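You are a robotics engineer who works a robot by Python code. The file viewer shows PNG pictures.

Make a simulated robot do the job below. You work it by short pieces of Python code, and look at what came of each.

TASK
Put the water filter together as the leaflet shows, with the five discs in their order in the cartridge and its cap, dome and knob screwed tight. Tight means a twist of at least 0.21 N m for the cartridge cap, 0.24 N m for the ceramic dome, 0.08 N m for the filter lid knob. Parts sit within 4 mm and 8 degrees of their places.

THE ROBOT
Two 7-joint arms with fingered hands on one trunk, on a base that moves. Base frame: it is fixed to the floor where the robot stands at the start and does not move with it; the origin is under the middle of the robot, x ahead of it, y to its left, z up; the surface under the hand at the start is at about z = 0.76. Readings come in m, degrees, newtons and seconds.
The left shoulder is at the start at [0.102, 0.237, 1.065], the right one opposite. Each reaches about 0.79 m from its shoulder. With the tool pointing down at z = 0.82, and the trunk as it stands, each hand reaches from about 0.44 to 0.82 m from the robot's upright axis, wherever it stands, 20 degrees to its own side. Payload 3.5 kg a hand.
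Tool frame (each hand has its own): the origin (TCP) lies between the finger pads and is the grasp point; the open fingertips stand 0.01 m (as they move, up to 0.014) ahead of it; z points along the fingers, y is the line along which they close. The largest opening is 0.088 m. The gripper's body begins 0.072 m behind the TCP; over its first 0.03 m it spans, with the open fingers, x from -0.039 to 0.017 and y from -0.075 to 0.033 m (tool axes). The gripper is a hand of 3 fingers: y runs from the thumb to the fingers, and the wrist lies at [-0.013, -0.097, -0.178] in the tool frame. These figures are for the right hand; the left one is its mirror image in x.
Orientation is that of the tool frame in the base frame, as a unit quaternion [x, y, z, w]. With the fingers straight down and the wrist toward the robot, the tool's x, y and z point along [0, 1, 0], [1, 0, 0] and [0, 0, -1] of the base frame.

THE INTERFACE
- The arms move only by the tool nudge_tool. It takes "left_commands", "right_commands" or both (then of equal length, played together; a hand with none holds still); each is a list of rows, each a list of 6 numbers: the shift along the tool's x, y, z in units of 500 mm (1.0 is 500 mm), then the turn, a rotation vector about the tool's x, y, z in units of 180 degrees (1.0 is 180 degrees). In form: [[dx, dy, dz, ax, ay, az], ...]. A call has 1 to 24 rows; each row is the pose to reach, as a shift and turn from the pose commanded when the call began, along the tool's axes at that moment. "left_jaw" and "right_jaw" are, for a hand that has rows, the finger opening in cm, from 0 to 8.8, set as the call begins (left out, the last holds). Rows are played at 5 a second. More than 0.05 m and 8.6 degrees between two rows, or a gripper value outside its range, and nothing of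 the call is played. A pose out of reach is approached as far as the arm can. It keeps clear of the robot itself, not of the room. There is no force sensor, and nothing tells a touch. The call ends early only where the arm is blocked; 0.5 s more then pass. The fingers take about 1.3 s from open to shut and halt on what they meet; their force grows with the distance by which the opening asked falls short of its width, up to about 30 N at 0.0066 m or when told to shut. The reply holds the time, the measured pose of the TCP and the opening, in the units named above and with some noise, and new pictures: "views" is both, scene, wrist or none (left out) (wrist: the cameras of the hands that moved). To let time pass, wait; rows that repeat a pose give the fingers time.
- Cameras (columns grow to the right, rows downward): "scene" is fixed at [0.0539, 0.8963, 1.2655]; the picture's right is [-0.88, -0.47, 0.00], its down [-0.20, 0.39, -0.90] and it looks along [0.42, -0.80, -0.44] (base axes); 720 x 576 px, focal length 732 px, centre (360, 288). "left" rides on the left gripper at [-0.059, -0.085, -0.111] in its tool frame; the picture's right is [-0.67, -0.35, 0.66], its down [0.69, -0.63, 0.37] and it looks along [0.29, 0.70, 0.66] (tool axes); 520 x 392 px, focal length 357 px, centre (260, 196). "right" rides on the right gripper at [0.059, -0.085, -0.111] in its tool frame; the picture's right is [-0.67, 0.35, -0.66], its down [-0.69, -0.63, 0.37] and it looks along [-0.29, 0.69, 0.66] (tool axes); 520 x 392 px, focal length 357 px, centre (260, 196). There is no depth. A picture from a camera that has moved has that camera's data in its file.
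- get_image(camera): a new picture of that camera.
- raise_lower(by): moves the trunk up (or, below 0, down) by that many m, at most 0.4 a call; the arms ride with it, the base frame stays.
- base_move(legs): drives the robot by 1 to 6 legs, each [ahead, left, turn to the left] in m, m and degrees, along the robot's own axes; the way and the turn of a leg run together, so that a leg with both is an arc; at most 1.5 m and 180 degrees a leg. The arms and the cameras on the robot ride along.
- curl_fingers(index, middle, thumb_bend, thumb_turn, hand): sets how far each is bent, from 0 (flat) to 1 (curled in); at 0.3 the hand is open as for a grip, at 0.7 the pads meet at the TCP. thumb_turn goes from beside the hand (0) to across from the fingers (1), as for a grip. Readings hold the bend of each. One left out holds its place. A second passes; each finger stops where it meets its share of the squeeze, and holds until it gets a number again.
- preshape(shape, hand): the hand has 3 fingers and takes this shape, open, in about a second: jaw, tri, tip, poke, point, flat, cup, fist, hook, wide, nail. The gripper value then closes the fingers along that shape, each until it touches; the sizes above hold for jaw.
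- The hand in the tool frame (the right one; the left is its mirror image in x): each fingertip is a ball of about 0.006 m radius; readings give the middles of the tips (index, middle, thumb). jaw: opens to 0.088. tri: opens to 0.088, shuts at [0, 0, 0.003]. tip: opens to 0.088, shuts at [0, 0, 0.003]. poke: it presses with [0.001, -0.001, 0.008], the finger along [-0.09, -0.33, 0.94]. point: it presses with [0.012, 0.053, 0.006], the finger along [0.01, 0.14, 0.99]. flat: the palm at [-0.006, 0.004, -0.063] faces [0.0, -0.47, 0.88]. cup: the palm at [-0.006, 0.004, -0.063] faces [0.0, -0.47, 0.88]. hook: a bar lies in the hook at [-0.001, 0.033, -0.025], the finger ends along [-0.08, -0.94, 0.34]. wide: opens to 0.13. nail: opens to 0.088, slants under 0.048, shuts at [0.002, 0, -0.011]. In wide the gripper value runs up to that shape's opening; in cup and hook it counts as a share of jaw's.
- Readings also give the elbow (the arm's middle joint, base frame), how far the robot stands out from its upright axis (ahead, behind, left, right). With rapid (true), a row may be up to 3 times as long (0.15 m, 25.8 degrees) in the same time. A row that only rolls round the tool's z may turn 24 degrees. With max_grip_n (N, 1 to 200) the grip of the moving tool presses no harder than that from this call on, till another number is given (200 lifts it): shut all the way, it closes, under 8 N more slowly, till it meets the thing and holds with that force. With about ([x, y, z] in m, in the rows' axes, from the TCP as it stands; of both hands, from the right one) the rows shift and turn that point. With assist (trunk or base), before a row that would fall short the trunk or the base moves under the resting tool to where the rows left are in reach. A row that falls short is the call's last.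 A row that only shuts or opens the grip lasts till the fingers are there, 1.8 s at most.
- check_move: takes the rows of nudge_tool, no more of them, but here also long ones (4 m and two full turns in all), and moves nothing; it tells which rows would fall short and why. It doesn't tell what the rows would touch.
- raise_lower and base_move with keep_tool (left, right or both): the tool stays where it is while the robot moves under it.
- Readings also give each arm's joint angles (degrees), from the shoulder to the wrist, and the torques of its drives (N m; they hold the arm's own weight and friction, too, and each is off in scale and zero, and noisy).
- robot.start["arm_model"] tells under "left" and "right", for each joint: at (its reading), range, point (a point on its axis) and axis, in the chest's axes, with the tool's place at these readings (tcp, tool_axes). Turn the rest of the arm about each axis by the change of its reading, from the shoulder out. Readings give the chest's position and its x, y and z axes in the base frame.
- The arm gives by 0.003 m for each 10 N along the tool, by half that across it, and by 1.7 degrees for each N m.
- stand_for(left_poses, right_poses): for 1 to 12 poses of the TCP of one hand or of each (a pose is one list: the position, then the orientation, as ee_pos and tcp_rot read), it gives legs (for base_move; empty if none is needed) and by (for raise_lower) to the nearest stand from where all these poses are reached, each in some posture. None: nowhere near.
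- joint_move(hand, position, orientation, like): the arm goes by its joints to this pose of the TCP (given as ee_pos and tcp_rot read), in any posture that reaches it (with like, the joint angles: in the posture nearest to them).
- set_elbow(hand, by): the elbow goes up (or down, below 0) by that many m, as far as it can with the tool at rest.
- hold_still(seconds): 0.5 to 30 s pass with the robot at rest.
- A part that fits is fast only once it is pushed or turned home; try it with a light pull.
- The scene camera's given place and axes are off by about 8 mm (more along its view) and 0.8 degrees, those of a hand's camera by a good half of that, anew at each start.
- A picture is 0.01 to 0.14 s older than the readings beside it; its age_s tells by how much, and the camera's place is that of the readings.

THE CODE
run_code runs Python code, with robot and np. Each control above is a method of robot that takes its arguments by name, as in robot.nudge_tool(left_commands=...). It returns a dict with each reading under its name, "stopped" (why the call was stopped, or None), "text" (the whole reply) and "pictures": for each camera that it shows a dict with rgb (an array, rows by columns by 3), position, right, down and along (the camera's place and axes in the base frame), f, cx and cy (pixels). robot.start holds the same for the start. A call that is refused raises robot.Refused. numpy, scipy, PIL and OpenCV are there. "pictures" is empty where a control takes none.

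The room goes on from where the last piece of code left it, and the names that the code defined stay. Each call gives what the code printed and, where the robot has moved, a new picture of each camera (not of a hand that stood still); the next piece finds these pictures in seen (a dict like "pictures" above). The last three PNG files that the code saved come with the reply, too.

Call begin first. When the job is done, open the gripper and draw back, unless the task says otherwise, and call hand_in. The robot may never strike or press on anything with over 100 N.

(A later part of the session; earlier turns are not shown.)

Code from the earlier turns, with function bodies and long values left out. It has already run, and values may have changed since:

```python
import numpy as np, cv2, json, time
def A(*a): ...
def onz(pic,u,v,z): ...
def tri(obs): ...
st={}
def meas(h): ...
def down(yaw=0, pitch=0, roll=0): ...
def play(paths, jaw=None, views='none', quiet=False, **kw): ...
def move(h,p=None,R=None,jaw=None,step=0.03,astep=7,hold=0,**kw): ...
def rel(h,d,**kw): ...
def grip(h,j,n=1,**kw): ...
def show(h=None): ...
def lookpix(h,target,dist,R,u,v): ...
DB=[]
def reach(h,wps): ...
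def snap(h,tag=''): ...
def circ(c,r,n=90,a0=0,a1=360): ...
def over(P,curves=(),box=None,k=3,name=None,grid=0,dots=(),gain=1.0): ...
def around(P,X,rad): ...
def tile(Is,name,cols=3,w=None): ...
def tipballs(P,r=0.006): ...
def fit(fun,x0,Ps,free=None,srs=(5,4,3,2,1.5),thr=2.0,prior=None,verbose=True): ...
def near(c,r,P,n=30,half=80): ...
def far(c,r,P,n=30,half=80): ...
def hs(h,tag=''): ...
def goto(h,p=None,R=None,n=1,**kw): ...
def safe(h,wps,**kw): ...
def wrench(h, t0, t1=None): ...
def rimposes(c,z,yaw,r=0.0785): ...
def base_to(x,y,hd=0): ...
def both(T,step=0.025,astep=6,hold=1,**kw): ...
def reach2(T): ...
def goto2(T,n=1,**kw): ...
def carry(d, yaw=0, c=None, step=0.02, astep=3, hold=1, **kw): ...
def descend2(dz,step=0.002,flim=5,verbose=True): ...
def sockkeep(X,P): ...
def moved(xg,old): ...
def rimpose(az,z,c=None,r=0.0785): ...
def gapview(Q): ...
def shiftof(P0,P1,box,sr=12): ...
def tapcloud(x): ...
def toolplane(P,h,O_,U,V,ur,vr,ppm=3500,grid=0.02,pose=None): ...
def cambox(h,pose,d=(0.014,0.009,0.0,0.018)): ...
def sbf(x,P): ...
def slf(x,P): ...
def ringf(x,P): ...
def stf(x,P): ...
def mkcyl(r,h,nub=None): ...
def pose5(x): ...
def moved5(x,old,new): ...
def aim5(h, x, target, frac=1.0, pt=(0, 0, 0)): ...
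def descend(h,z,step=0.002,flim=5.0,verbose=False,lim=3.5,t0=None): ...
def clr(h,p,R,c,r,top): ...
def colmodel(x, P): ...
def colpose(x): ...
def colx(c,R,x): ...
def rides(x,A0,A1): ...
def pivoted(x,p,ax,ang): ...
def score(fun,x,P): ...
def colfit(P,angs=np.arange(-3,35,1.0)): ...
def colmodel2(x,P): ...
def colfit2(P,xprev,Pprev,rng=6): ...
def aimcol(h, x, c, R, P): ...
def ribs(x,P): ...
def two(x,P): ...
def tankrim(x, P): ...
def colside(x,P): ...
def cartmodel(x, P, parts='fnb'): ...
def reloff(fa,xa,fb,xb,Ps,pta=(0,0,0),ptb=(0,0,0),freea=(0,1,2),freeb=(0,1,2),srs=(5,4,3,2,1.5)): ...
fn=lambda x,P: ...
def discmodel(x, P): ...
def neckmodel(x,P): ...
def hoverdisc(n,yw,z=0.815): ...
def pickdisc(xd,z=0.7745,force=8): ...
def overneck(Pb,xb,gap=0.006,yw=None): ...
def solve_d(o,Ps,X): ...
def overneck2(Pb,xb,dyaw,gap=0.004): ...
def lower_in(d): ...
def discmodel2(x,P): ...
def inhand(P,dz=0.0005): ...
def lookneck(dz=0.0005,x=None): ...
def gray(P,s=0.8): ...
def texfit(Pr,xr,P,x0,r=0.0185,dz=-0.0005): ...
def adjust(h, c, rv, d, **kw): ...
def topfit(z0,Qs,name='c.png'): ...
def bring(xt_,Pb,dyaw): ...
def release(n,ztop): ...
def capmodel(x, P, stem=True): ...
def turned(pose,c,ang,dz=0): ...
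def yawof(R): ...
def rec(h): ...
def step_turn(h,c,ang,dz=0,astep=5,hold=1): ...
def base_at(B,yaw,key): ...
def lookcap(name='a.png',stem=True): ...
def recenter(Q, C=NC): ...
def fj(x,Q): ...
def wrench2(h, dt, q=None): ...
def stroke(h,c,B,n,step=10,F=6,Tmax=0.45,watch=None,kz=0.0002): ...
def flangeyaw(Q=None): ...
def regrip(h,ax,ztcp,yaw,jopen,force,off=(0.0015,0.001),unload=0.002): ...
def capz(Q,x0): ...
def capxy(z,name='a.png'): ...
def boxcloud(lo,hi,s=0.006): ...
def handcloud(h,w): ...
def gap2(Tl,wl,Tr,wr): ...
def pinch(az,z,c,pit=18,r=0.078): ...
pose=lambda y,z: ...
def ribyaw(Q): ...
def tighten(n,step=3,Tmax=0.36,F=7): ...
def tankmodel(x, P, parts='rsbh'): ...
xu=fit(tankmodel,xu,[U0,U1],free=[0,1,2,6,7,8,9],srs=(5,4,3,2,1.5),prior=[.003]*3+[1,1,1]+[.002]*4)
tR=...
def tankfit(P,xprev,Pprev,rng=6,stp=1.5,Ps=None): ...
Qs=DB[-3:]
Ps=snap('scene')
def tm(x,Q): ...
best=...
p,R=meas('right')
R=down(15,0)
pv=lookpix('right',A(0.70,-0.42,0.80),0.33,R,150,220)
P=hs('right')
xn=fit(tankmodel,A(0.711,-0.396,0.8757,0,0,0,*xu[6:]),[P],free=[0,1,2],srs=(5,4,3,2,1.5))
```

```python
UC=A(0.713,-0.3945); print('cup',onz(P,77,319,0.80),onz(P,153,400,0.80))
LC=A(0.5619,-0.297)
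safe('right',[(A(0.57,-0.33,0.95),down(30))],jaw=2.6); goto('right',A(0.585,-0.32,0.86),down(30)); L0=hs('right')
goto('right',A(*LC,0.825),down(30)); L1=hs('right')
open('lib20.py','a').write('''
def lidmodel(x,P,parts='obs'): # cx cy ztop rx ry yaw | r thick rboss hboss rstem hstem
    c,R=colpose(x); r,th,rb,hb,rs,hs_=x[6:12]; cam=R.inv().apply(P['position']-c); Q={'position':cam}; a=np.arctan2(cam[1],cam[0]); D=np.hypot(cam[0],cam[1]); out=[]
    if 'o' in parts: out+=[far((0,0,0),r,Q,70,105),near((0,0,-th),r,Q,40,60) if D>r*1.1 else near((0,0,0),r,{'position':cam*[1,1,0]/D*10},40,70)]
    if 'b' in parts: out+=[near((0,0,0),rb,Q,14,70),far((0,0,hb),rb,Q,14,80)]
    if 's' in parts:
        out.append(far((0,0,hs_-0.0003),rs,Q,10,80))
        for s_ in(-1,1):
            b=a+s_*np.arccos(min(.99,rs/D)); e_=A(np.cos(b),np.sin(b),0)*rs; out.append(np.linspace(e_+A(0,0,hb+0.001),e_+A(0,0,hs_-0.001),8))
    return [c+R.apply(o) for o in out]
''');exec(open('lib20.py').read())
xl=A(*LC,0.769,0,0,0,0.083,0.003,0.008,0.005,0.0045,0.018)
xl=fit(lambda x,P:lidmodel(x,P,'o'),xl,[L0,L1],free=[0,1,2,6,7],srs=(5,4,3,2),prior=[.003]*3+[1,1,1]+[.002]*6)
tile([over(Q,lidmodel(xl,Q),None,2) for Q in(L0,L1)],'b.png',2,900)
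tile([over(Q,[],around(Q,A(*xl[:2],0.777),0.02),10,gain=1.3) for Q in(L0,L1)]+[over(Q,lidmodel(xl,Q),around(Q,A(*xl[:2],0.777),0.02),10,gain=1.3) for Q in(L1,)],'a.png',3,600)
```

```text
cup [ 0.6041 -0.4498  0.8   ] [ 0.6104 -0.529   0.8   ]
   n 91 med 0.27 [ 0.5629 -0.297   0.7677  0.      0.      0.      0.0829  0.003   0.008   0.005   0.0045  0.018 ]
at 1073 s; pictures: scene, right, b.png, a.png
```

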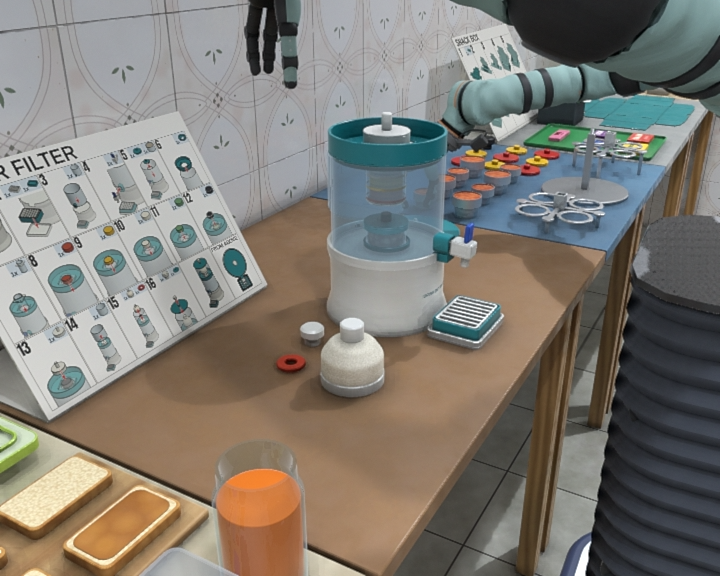

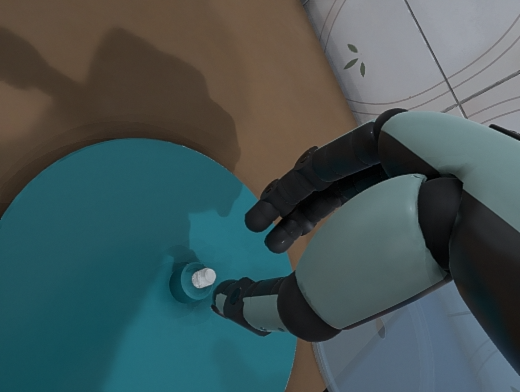

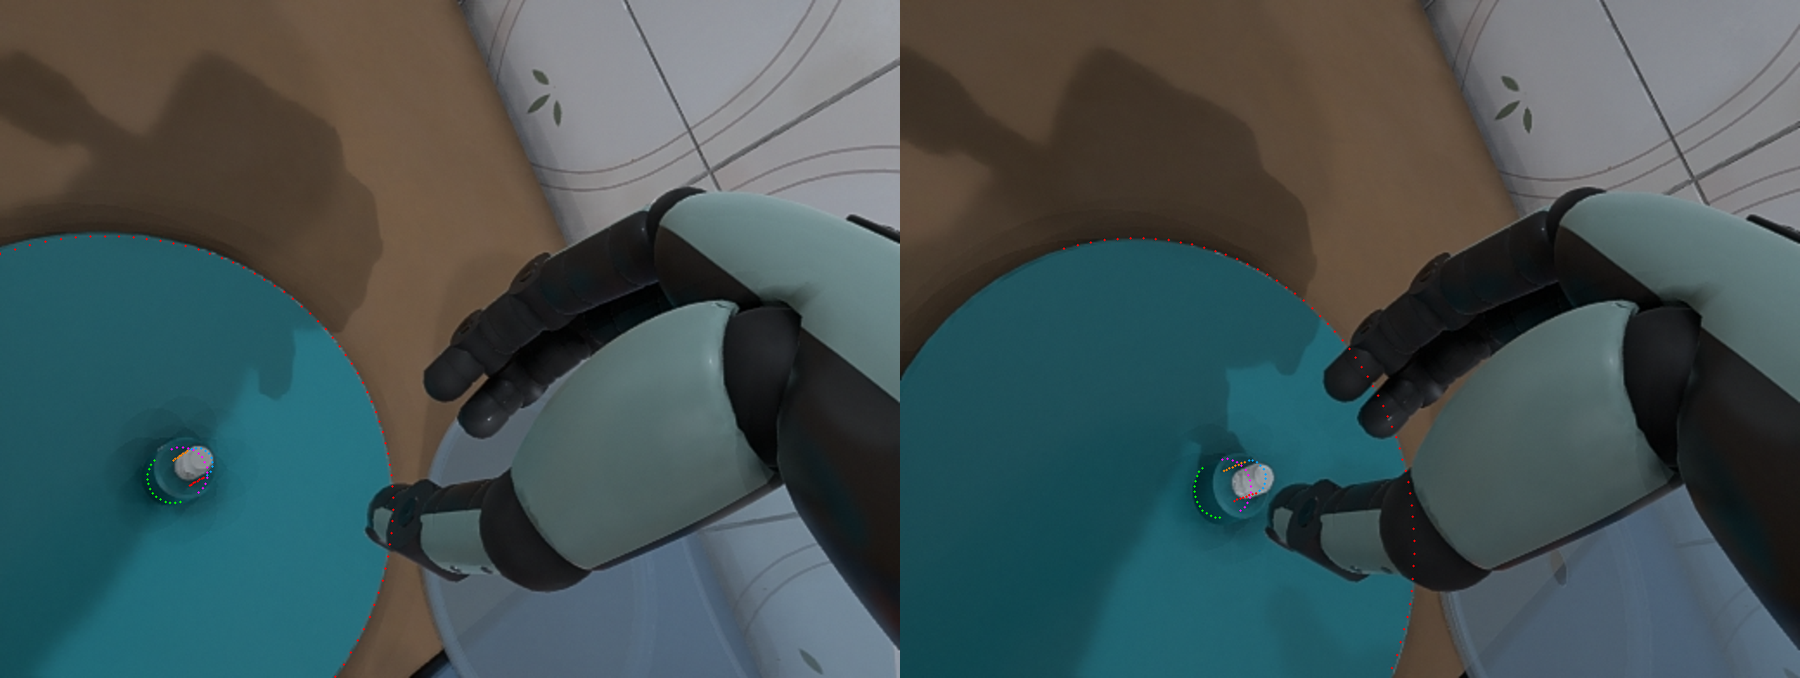

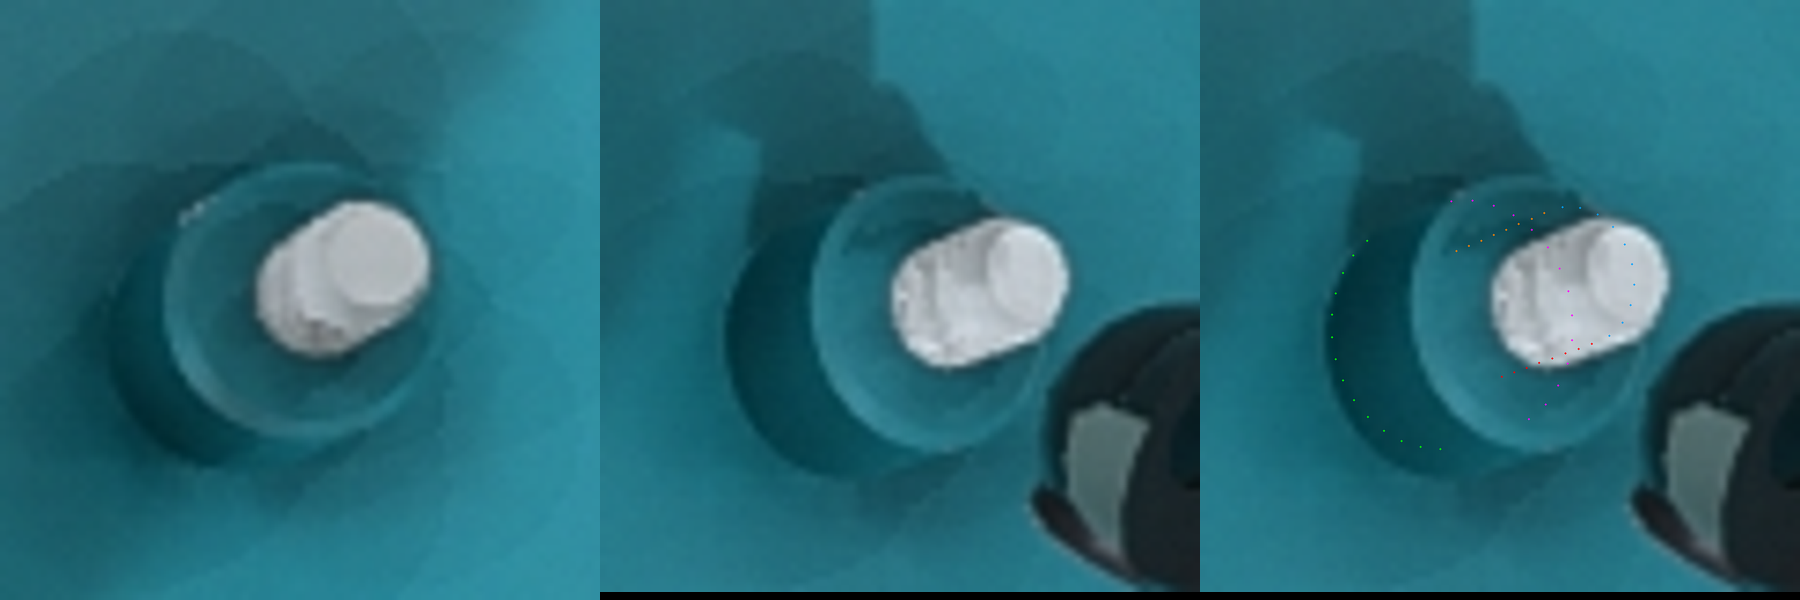

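```python
def px(Q,X,u,v,w=600):
    b=[int(t) for t in around(Q,X,0.02)]; s_=(b[2]-b[0])/w; return Q,b[0]+u*s_-0.5,b[1]+v*s_-0.5
X=A(*xl[:2],0.777)
print('stem top',tri([px(L0,X,378,254),px(L1,X,428,272)]))
print('boss top',tri([px(L0,X,303,299),px(L1,X,335,313)]))
xl[8:12]=0.009,0.011,0.004,0.021
xl=fit(lambda x,P:lidmodel(x,P,'bs')+[circ((x[0],x[1],x[2]+x[9]),x[8],40)],xl,[L0,L1],free=[0,1,8,9,10,11],srs=(3,2,1.5),prior=[.003]*3+[1,1,1]+[.002]*6)
tile([over(Q,lidmodel(xl,Q)+[circ((xl[0],xl[1],xl[2]+xl[9]),xl[8],40)],around(Q,X,0.02),10,gain=1.3) for Q in(L0,L1)],'a.png',2,600)
```

```text
stem top (array([ 0.5601, -0.2973,  0.7949]), [array([-0.2,  1.4]), array([ 0.2, -1.5])])
boss top (array([ 0.5585, -0.2975,  0.7864]), [array([-0.2,  1.2]), array([ 0.1, -1.3])])
   n 159 med 0.28 [ 0.5621 -0.2965  0.7677  0.      0.      0.      0.0829  0.003   0.0088  0.0107  0.0041  0.0213]
at 1073 s; pictures: a.png
```

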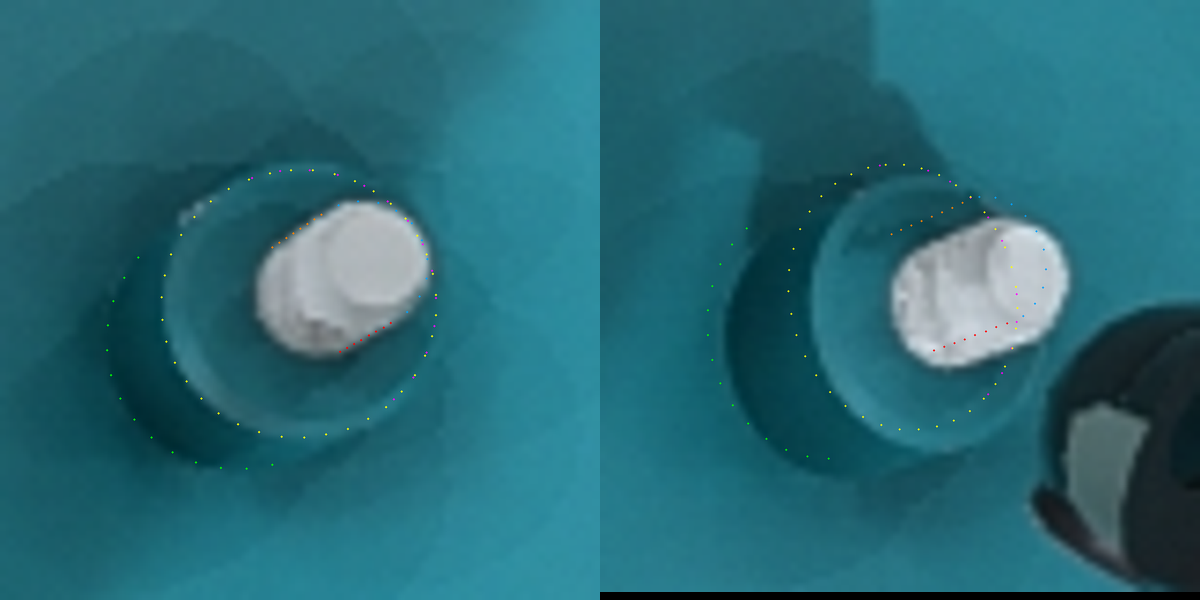

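```python
LC=A(0.5628,-0.297); R=down(45); grip('right',3.0,2)
pl=A(*LC,0.80)+R.apply([0.0015,0,0]); goto('right',pl,R)
descend('right',0.776,step=0.002,flim=2.5,verbose=True); t0=descend.t0
rel('right',(0,0,0.0015),hold=1,quiet=True); L2=hs('right'); x2=fit(lambda x,P:lidmodel(x,P,'o'),xl,[L2],free=[0,1],srs=(5,4,3,2))
grip('right',0,3,max_grip_n=16); print(st['right_grip_width'],st['right_fingertips'],wrench('right',t0).round(1))
rel('right',(0,0,0.007),step=0.002,hold=2,quiet=True); print(st['right_grip_width'],wrench('right',t0).round(1))
L3=hs('right'); x3=fit(lambda x,P:lidmodel(x,P,'os'),rides(x2,L2['meas'],L3['meas']),[L3],free=range(5),srs=(8,6,4,3,2),prior=[.002,.002,.002,3,3]+[1]*7)
tile([over(Q,lidmodel(x,Q),(0,80,400,392),3,gain=1.2) for Q,x in((L2,x2),(L3,x3))],'a.png',2,900)
```

```text
z 0.7980 m 0.7995 e [0.8 1.4 1.5] a [ 0.    0.   -0.03] F [-0. -0. -0.] w 0.0287
  z 0.7960 m 0.7970 e [ 0.6 -0.2  1. ] a [ 0.    0.   -0.18] F [ 4.8  1.7 -1.3] w 0.0287
  z 0.7940 m 0.7943 e [ 0.5 -0.7  0.3] a [ 0.    0.   -0.18] F [ 4.8  2.1 -1.4] w 0.0287
  z 0.7920 m 0.7925 e [-0.8  0.5  0.5] a [ 0.    0.   -0.18] F [ 0.6  0.  -0.2] w 0.0287
  z 0.7900 m 0.7906 e [ 0.8 -0.1  0.6] a [ 0.    0.   -0.18] F [ 2.3  0.3 -0.7] w 0.0287
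  z 0.7880 m 0.7893 e [2.  0.  1.3] a [ 0.    0.   -0.18] F [ 2.1  0.3 -1.2] w 0.0287
  z 0.7860 m 0.7869 e [1.1 0.3 0.9] a [-0.06  0.15 -0.13] F [-0.3  0.5  0.6] w 0.0287
  z 0.7840 m 0.7847 e [0.1 1.  0.7] a [-0.06  0.15 -0.13] F [ 0.7 -0.5 -0.2] w 0.0287
  z 0.7820 m 0.7831 e [-0.1  1.1  1.1] a [-0.06  0.15 -0.13] F [ 2.3  0.1 -0.4] w 0.0287
  z 0.7800 m 0.7817 e [0.6 0.5 1.7] a [ 0.    0.   -0.18] F [-2.8  0.1  3.2] w 0.0291
CONTACT z 0.7800 meas [ 0.5623 -0.2954  0.7817] e [0.6 0.5 1.7] a [ 0.    0.   -0.18] F [-2.8  0.1  3.2] T [-0.13 -0.6  -0.4 ]
   n 33 med 0.50 [ 0.5611 -0.2973  0.7677  0.      0.      0.      0.0829  0.003   0.0088  0.0107  0.0041  0.0213]
0.0116 [[0.0047, 0.0118, 0.0031], [-0.0084, 0.0091, 0.0028], [-0.0004, -0.0124, 0.0022]] [-0.1  0.9 -0.3 -0.2 -0.1 -0.1]
0.0113 [ 1.   1.2 -1.8 -0.2  0.1 -0.1]
   n 53 med 0.15 [ 0.5621 -0.2975  0.7769  1.1144  1.8157  0.      0.0829  0.003   0.0088  0.0107  0.0041  0.0213]
at 1085 s; pictures: scene, right, a.png
```

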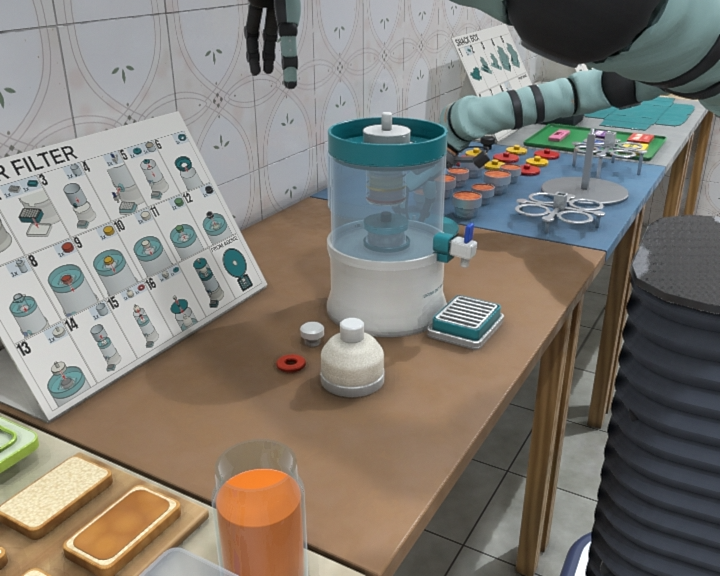

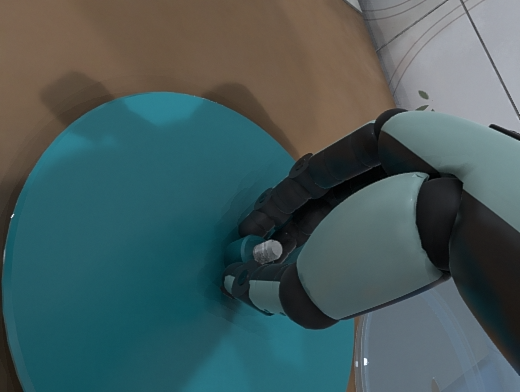

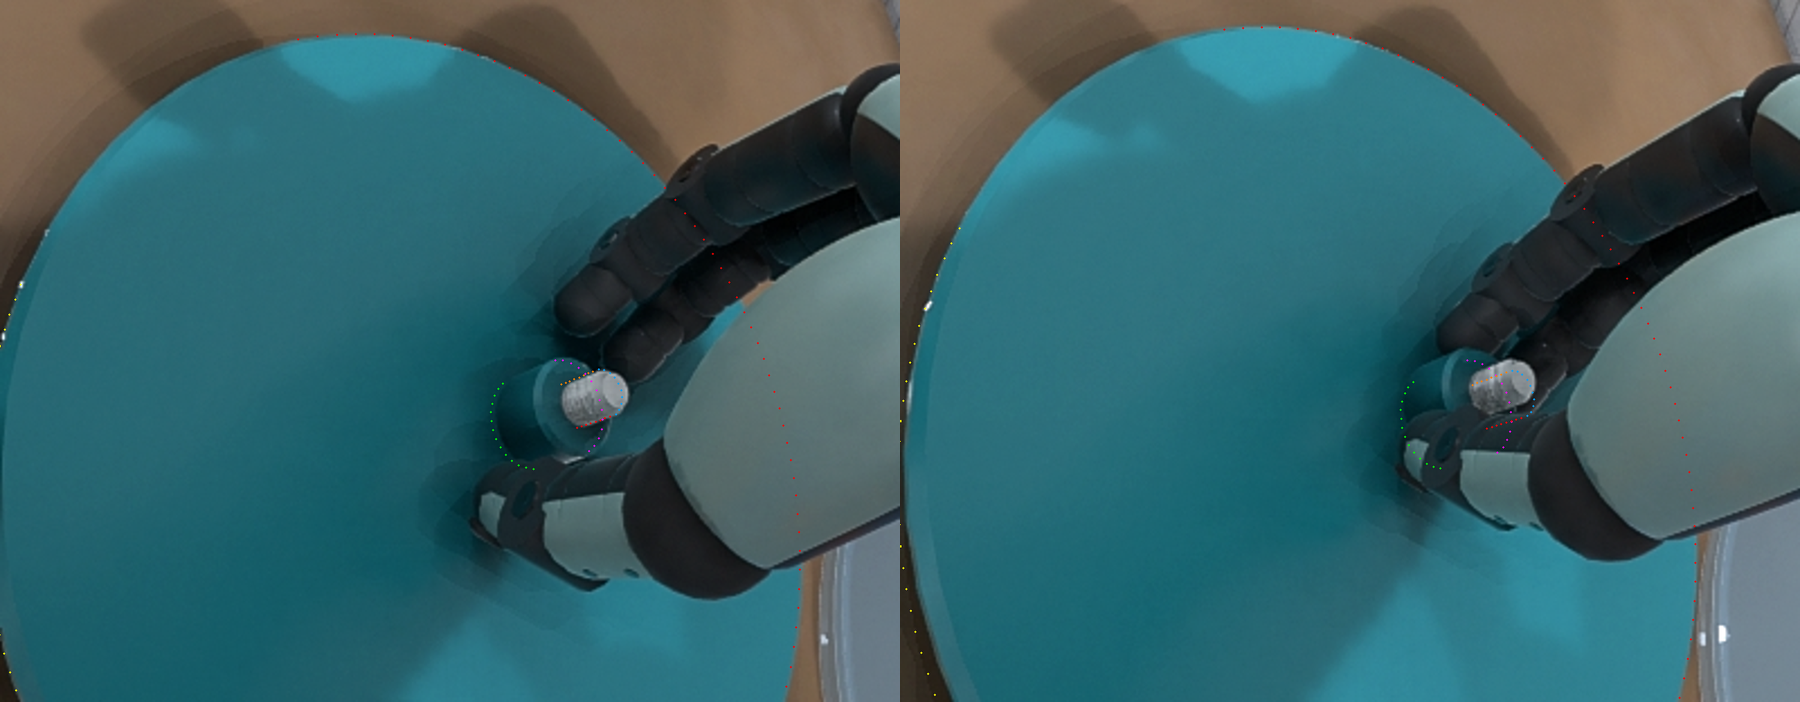

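```python
import inspect
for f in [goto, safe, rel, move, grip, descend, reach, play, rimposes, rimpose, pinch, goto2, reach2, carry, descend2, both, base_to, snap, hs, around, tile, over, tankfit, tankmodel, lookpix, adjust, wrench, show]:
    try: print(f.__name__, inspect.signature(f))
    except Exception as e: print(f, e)
show()
import os; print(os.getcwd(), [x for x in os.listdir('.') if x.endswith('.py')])
```

```text
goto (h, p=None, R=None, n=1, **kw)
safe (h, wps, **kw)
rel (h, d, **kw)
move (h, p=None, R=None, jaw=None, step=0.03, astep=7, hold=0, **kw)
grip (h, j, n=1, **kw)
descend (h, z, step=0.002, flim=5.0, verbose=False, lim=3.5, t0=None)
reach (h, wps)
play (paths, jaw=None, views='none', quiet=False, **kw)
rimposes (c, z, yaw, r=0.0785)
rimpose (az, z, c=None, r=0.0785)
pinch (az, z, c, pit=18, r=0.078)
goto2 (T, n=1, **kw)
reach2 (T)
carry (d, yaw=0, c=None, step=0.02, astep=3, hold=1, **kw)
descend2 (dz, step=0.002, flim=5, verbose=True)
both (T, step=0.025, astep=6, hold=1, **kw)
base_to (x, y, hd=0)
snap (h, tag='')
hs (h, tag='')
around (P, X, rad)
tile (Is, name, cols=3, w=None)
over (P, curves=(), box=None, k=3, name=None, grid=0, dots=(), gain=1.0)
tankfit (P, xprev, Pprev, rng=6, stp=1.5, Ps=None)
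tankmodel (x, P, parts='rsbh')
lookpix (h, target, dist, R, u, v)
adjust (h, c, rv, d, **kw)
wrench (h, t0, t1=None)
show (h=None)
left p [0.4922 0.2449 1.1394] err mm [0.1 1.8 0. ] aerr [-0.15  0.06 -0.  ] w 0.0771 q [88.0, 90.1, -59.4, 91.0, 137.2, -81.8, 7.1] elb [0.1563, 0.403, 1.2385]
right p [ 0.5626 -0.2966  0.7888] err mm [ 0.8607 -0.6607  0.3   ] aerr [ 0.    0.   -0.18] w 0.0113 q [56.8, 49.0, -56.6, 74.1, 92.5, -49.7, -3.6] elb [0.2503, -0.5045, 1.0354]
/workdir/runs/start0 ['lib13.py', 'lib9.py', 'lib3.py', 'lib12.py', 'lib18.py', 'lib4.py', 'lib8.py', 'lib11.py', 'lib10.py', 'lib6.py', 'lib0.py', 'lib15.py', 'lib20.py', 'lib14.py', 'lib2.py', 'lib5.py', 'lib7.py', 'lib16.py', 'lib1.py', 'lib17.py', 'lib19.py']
at 1085 s; pictures: none, as the robot has not moved
```

```python
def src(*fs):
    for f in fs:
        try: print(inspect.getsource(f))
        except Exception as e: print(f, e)
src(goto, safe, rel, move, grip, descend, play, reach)
```

```text
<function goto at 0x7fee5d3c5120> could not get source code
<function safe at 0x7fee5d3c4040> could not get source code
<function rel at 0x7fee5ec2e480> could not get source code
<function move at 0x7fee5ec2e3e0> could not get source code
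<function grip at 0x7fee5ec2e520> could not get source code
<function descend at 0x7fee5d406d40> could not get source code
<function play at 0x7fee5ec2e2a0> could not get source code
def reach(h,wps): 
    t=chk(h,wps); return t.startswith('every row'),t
at 1085 s; pictures: none, as the robot has not moved
```

```python
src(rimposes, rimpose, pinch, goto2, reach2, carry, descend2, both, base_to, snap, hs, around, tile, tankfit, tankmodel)
Ps=snap('scene'); Pr=snap('right')
from PIL import Image
Image.fromarray(Ps['rgb']).resize((1440,1152)).save('s.png')
Image.fromarray(Pr['rgb']).resize((1040,784)).save('r.png')
```

```text
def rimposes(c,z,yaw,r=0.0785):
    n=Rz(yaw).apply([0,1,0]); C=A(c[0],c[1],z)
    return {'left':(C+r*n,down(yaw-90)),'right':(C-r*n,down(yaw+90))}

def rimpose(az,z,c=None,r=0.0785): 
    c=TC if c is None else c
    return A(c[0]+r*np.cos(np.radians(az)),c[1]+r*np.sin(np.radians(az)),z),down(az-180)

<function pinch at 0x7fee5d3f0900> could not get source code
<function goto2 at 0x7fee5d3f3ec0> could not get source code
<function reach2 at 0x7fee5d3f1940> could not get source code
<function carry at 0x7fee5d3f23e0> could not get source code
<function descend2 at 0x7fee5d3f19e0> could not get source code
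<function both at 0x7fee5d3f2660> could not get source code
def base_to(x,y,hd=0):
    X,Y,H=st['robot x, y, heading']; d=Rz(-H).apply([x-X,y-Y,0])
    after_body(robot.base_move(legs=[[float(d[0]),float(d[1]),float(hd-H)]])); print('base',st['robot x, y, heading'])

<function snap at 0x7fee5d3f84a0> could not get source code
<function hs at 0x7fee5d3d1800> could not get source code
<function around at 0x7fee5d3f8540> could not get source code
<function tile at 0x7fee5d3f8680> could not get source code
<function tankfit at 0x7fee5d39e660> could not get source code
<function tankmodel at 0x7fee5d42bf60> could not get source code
at 1085 s; pictures: s.png, r.png
```

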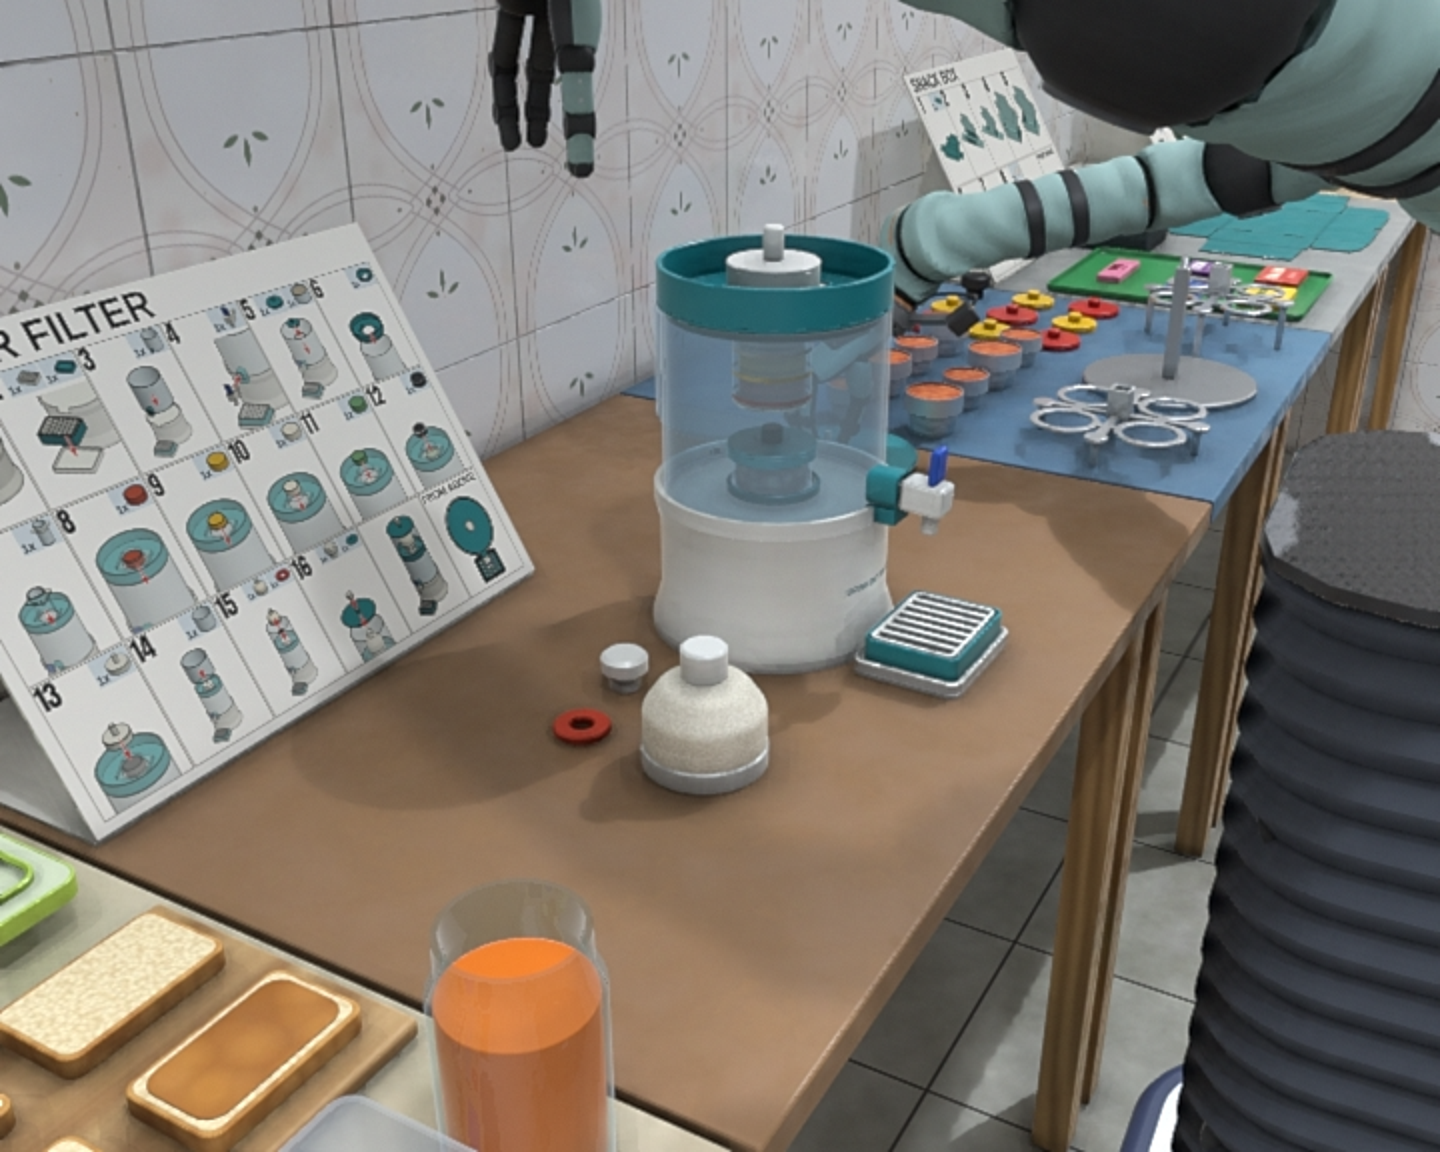

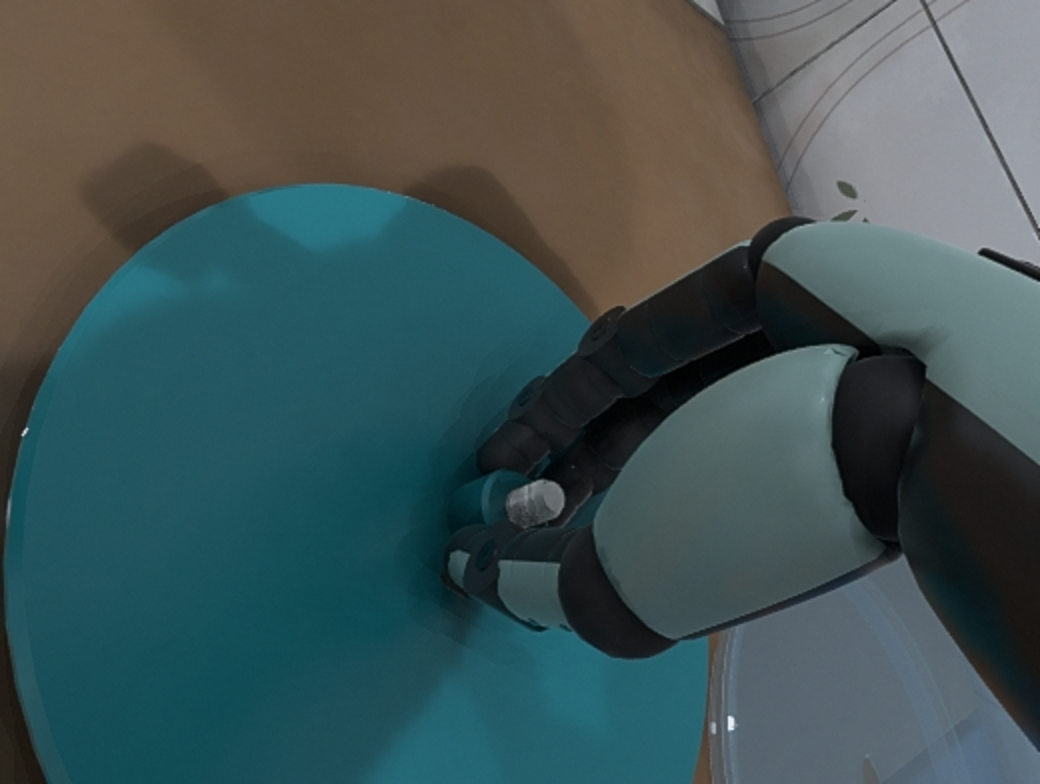

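```python
import ast
SRC={}
for i in range(0,21):
    fn=f'lib{i}.py'
    if not os.path.exists(fn): continue
    t=open(fn).read()
    try: tr=ast.parse(t)
    except Exception as e: print(fn,e); continue
    for n in tr.body:
        if isinstance(n,ast.FunctionDef): SRC[n.name]=(fn,ast.get_source_segment(t,n))
def src(*ns):
    for n in ns: print(SRC[n][1] if n in SRC else n+' ??')
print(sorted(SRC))
src('goto','safe','rel','move','grip','descend','play','down')
```

```text
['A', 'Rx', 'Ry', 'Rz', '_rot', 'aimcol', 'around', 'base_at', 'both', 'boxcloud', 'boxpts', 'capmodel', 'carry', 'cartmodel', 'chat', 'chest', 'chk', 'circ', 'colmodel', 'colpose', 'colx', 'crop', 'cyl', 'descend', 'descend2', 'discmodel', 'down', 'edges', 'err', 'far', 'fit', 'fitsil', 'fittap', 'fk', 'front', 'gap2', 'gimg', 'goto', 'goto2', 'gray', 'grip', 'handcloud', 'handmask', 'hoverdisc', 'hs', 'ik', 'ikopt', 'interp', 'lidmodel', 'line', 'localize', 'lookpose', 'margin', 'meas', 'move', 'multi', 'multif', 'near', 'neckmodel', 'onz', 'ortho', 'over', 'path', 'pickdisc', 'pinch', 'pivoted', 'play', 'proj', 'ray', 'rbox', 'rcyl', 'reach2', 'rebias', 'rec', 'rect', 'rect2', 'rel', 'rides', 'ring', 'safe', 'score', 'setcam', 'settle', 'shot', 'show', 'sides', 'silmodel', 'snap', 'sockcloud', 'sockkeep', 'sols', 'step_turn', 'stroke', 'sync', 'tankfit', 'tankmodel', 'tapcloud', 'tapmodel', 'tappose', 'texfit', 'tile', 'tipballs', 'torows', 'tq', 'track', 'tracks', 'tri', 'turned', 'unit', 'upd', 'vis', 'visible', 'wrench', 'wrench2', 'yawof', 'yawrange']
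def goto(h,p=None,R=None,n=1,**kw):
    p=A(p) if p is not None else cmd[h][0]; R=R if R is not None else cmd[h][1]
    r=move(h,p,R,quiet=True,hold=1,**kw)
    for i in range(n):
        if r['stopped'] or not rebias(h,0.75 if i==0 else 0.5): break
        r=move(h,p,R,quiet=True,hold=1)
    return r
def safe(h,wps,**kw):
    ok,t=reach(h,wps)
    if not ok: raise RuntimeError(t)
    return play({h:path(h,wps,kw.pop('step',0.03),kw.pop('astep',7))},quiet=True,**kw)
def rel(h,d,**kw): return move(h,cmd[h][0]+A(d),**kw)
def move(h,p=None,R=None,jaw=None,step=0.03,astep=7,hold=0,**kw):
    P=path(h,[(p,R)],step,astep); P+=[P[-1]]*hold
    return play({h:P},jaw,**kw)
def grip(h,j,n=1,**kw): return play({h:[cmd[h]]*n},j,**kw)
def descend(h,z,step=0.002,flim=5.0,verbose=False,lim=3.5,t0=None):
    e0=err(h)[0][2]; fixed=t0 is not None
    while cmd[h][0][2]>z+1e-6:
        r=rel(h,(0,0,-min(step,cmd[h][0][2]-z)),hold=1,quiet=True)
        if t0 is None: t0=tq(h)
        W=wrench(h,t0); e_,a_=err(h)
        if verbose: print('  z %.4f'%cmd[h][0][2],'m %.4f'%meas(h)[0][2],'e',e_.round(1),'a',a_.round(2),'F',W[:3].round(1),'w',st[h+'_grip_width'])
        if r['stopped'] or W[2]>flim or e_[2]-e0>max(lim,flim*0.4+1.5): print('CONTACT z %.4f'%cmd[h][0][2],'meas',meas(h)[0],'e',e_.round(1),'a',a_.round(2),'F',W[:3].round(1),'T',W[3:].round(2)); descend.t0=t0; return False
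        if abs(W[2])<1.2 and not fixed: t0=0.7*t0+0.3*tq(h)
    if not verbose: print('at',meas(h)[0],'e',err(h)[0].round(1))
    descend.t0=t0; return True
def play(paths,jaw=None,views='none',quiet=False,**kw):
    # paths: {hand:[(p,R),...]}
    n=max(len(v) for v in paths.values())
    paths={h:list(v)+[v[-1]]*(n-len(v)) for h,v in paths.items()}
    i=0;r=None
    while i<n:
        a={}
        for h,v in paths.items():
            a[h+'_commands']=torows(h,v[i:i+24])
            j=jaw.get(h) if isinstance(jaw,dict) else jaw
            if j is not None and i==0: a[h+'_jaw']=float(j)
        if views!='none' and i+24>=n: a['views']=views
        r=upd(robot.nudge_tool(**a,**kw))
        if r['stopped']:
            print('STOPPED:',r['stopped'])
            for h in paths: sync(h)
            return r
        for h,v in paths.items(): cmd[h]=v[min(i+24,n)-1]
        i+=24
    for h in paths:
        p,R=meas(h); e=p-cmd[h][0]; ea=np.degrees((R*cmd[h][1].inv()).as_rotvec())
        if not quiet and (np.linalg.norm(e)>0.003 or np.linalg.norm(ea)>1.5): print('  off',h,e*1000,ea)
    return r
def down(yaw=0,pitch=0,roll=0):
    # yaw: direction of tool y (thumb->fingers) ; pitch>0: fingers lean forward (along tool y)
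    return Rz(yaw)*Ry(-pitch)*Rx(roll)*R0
at 1085 s; pictures: none, as the robot has not moved
```

```python
src('pinch','goto2','reach2','carry','descend2','both','snap','hs','around','tile','tankfit','tankmodel','wrench','wrench2','handcloud','gap2','clear_tower')
```

```text
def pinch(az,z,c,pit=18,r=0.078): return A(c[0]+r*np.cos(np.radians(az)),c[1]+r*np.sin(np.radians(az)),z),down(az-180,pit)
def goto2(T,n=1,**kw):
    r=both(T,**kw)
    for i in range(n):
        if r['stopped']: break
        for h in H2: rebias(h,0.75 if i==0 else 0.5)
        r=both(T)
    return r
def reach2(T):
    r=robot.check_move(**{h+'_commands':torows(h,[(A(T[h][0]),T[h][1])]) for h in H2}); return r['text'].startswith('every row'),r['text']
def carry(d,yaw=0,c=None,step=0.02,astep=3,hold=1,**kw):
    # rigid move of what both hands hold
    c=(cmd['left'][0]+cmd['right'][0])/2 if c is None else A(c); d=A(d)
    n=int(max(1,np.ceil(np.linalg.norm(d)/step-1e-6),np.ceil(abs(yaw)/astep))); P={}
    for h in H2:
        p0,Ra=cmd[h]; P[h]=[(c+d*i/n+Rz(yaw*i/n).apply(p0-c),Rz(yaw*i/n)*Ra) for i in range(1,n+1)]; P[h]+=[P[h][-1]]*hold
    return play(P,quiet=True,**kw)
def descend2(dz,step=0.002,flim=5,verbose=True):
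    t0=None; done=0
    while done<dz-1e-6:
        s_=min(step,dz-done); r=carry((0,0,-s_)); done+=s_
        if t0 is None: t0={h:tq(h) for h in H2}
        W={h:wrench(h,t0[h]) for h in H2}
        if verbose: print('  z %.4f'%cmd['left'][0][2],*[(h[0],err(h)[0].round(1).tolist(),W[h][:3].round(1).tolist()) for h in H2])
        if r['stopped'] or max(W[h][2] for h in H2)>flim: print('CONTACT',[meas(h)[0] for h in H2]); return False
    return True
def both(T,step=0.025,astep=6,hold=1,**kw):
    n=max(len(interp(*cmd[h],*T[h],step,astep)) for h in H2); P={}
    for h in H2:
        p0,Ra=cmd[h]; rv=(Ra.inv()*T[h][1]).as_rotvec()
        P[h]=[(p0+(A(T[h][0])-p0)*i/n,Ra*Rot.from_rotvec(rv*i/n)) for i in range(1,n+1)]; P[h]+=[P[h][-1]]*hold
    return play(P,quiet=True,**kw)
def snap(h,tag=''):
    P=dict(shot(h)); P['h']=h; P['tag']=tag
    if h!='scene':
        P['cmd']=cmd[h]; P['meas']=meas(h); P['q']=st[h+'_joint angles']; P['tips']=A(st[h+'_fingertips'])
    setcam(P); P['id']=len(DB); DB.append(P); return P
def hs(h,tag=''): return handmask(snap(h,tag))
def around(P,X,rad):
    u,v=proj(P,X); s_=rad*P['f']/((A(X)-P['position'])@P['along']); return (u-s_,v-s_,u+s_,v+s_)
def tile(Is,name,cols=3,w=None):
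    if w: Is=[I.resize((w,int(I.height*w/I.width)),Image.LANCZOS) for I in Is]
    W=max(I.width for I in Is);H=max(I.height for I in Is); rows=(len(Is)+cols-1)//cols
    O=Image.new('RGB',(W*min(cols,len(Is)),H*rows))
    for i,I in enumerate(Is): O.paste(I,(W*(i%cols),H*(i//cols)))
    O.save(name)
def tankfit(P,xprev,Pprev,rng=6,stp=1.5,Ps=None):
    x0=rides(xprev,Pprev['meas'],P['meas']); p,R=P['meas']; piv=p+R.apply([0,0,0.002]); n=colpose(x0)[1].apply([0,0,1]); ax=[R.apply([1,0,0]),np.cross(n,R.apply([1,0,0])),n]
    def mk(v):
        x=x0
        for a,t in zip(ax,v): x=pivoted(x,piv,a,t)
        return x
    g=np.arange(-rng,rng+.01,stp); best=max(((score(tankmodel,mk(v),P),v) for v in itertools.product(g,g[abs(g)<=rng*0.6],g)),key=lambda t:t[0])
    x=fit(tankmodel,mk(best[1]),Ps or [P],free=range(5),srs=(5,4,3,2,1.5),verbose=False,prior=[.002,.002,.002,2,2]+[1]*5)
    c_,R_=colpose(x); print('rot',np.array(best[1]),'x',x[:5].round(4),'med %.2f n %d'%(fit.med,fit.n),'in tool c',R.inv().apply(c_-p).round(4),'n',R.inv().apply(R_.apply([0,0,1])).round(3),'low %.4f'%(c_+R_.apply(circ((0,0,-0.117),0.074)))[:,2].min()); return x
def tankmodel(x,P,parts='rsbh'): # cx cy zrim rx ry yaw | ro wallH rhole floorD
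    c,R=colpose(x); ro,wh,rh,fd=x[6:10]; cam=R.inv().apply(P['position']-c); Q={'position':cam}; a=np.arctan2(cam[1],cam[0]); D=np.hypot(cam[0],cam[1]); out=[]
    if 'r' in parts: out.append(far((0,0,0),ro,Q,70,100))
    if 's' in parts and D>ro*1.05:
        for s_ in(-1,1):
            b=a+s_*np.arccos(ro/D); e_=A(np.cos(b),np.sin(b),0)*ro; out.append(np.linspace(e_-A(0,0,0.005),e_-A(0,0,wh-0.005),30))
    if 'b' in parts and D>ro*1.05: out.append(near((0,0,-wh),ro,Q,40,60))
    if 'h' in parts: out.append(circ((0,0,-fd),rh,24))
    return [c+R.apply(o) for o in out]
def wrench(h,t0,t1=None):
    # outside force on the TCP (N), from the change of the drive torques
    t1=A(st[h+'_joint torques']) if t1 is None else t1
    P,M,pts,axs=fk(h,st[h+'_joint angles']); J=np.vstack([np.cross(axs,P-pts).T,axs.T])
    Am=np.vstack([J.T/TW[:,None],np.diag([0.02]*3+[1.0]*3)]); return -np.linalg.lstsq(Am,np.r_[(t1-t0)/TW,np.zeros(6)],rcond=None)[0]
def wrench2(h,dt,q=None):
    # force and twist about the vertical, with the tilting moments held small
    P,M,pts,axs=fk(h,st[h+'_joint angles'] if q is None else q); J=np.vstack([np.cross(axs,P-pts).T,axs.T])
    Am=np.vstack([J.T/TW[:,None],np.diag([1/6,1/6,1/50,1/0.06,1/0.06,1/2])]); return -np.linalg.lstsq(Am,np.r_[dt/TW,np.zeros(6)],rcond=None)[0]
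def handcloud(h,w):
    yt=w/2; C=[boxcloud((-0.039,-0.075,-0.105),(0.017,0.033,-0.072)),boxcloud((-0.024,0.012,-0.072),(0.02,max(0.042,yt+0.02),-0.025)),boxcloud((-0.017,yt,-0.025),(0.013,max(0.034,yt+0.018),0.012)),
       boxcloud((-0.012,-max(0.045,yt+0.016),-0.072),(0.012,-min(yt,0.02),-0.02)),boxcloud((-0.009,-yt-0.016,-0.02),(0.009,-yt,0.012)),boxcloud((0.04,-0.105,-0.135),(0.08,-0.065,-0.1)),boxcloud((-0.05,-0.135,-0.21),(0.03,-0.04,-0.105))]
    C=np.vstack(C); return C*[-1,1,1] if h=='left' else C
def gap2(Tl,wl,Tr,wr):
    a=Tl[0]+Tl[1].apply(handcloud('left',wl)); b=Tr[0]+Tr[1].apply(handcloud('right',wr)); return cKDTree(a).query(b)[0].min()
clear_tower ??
at 1085 s; pictures: none, as the robot has not moved
```

```python
src('fit','score','over','ortho','reloff','solve_d','rides','adjust','lookpix','track','margin','chat','circ','near','far','lidmodel','capmodel')
```

```text
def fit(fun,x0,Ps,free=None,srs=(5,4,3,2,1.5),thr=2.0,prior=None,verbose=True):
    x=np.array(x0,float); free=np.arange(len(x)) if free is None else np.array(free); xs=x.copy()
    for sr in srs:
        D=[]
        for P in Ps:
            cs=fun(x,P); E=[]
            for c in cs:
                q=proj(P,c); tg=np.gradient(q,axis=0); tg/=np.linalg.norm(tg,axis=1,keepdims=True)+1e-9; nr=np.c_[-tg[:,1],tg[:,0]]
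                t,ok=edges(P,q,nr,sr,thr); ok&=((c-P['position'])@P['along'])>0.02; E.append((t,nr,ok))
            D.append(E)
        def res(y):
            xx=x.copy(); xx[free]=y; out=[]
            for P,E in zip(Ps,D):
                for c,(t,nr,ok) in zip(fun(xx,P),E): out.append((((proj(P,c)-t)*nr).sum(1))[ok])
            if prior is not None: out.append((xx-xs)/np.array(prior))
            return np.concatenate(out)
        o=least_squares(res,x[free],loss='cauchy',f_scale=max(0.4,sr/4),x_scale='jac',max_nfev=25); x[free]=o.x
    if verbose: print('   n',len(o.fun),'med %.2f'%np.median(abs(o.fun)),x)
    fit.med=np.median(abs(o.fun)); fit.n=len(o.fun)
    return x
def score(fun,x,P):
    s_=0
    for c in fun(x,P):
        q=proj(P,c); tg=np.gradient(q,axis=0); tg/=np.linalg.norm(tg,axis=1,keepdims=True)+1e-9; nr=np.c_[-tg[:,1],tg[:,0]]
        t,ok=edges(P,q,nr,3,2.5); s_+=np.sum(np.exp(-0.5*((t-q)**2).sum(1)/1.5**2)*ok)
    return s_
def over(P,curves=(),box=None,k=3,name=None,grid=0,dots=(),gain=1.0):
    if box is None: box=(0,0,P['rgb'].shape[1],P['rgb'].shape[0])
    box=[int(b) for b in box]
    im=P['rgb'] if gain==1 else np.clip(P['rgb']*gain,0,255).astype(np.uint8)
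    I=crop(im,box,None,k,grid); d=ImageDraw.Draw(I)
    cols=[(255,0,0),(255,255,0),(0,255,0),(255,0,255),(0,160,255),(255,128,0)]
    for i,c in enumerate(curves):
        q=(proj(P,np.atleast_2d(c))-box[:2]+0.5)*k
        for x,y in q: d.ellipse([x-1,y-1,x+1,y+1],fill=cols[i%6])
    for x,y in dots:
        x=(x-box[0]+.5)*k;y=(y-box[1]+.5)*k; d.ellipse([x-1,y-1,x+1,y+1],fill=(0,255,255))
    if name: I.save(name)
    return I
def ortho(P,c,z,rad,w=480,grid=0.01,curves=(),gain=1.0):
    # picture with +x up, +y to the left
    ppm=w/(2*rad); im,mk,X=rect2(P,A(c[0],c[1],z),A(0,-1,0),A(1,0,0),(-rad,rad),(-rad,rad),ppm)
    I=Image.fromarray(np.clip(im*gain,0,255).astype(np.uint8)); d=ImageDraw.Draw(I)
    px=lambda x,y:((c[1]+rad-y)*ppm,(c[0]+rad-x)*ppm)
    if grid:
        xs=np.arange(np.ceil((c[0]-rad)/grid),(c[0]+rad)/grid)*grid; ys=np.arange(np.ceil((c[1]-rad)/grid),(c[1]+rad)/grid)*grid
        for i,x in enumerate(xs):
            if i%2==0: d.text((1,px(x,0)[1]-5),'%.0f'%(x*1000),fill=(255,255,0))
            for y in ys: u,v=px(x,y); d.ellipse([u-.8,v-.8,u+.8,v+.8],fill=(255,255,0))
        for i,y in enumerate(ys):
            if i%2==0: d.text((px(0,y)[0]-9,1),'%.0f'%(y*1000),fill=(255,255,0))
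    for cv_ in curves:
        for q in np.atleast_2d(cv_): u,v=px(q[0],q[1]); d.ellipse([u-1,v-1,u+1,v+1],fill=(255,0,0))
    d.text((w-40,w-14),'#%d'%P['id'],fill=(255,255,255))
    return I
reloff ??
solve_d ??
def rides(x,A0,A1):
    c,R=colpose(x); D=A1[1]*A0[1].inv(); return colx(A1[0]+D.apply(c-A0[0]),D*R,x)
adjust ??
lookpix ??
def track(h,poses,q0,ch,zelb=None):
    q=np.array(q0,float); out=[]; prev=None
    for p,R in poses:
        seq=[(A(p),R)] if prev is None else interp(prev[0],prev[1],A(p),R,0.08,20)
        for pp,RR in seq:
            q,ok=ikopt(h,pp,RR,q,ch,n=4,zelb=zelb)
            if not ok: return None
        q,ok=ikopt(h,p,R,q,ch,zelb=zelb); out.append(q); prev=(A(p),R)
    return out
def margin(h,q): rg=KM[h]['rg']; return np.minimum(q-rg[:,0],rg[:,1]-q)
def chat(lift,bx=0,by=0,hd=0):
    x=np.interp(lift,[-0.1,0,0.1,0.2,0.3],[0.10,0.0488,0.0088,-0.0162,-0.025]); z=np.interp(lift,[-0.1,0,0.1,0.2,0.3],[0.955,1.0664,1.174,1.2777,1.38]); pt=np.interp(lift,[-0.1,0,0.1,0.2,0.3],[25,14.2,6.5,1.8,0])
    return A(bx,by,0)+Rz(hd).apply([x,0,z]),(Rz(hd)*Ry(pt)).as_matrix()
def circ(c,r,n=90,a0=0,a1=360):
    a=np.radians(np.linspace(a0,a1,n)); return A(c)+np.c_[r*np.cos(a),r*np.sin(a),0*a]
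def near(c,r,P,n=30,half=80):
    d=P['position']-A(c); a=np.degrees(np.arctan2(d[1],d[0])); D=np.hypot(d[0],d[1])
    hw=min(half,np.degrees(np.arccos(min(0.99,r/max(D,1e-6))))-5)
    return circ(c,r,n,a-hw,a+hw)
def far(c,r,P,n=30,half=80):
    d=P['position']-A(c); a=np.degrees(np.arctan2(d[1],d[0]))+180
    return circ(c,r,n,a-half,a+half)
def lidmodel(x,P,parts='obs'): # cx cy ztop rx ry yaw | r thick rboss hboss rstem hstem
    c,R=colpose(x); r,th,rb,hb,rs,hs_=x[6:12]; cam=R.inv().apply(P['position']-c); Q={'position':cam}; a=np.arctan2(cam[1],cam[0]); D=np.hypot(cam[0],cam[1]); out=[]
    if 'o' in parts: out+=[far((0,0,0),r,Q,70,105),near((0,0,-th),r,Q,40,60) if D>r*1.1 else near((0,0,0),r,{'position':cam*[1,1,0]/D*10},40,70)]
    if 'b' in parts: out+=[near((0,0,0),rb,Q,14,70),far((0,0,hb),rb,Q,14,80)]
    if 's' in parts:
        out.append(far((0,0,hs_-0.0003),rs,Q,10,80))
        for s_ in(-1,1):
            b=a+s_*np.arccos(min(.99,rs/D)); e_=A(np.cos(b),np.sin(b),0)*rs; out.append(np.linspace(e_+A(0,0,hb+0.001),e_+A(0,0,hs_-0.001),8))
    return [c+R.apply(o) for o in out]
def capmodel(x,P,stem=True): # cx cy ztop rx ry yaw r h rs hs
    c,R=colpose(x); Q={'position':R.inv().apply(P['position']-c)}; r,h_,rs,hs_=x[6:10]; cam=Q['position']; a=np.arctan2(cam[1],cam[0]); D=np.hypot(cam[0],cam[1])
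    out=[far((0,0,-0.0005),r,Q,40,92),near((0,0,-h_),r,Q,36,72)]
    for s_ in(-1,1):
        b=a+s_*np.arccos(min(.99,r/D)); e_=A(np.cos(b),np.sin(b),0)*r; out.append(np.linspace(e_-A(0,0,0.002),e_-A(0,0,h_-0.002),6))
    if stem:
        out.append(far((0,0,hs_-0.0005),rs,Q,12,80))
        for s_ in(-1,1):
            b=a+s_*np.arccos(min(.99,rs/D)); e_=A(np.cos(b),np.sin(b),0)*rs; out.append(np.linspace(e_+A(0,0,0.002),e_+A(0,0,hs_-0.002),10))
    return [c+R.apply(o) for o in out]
at 1085 s; pictures: none, as the robot has not moved
```

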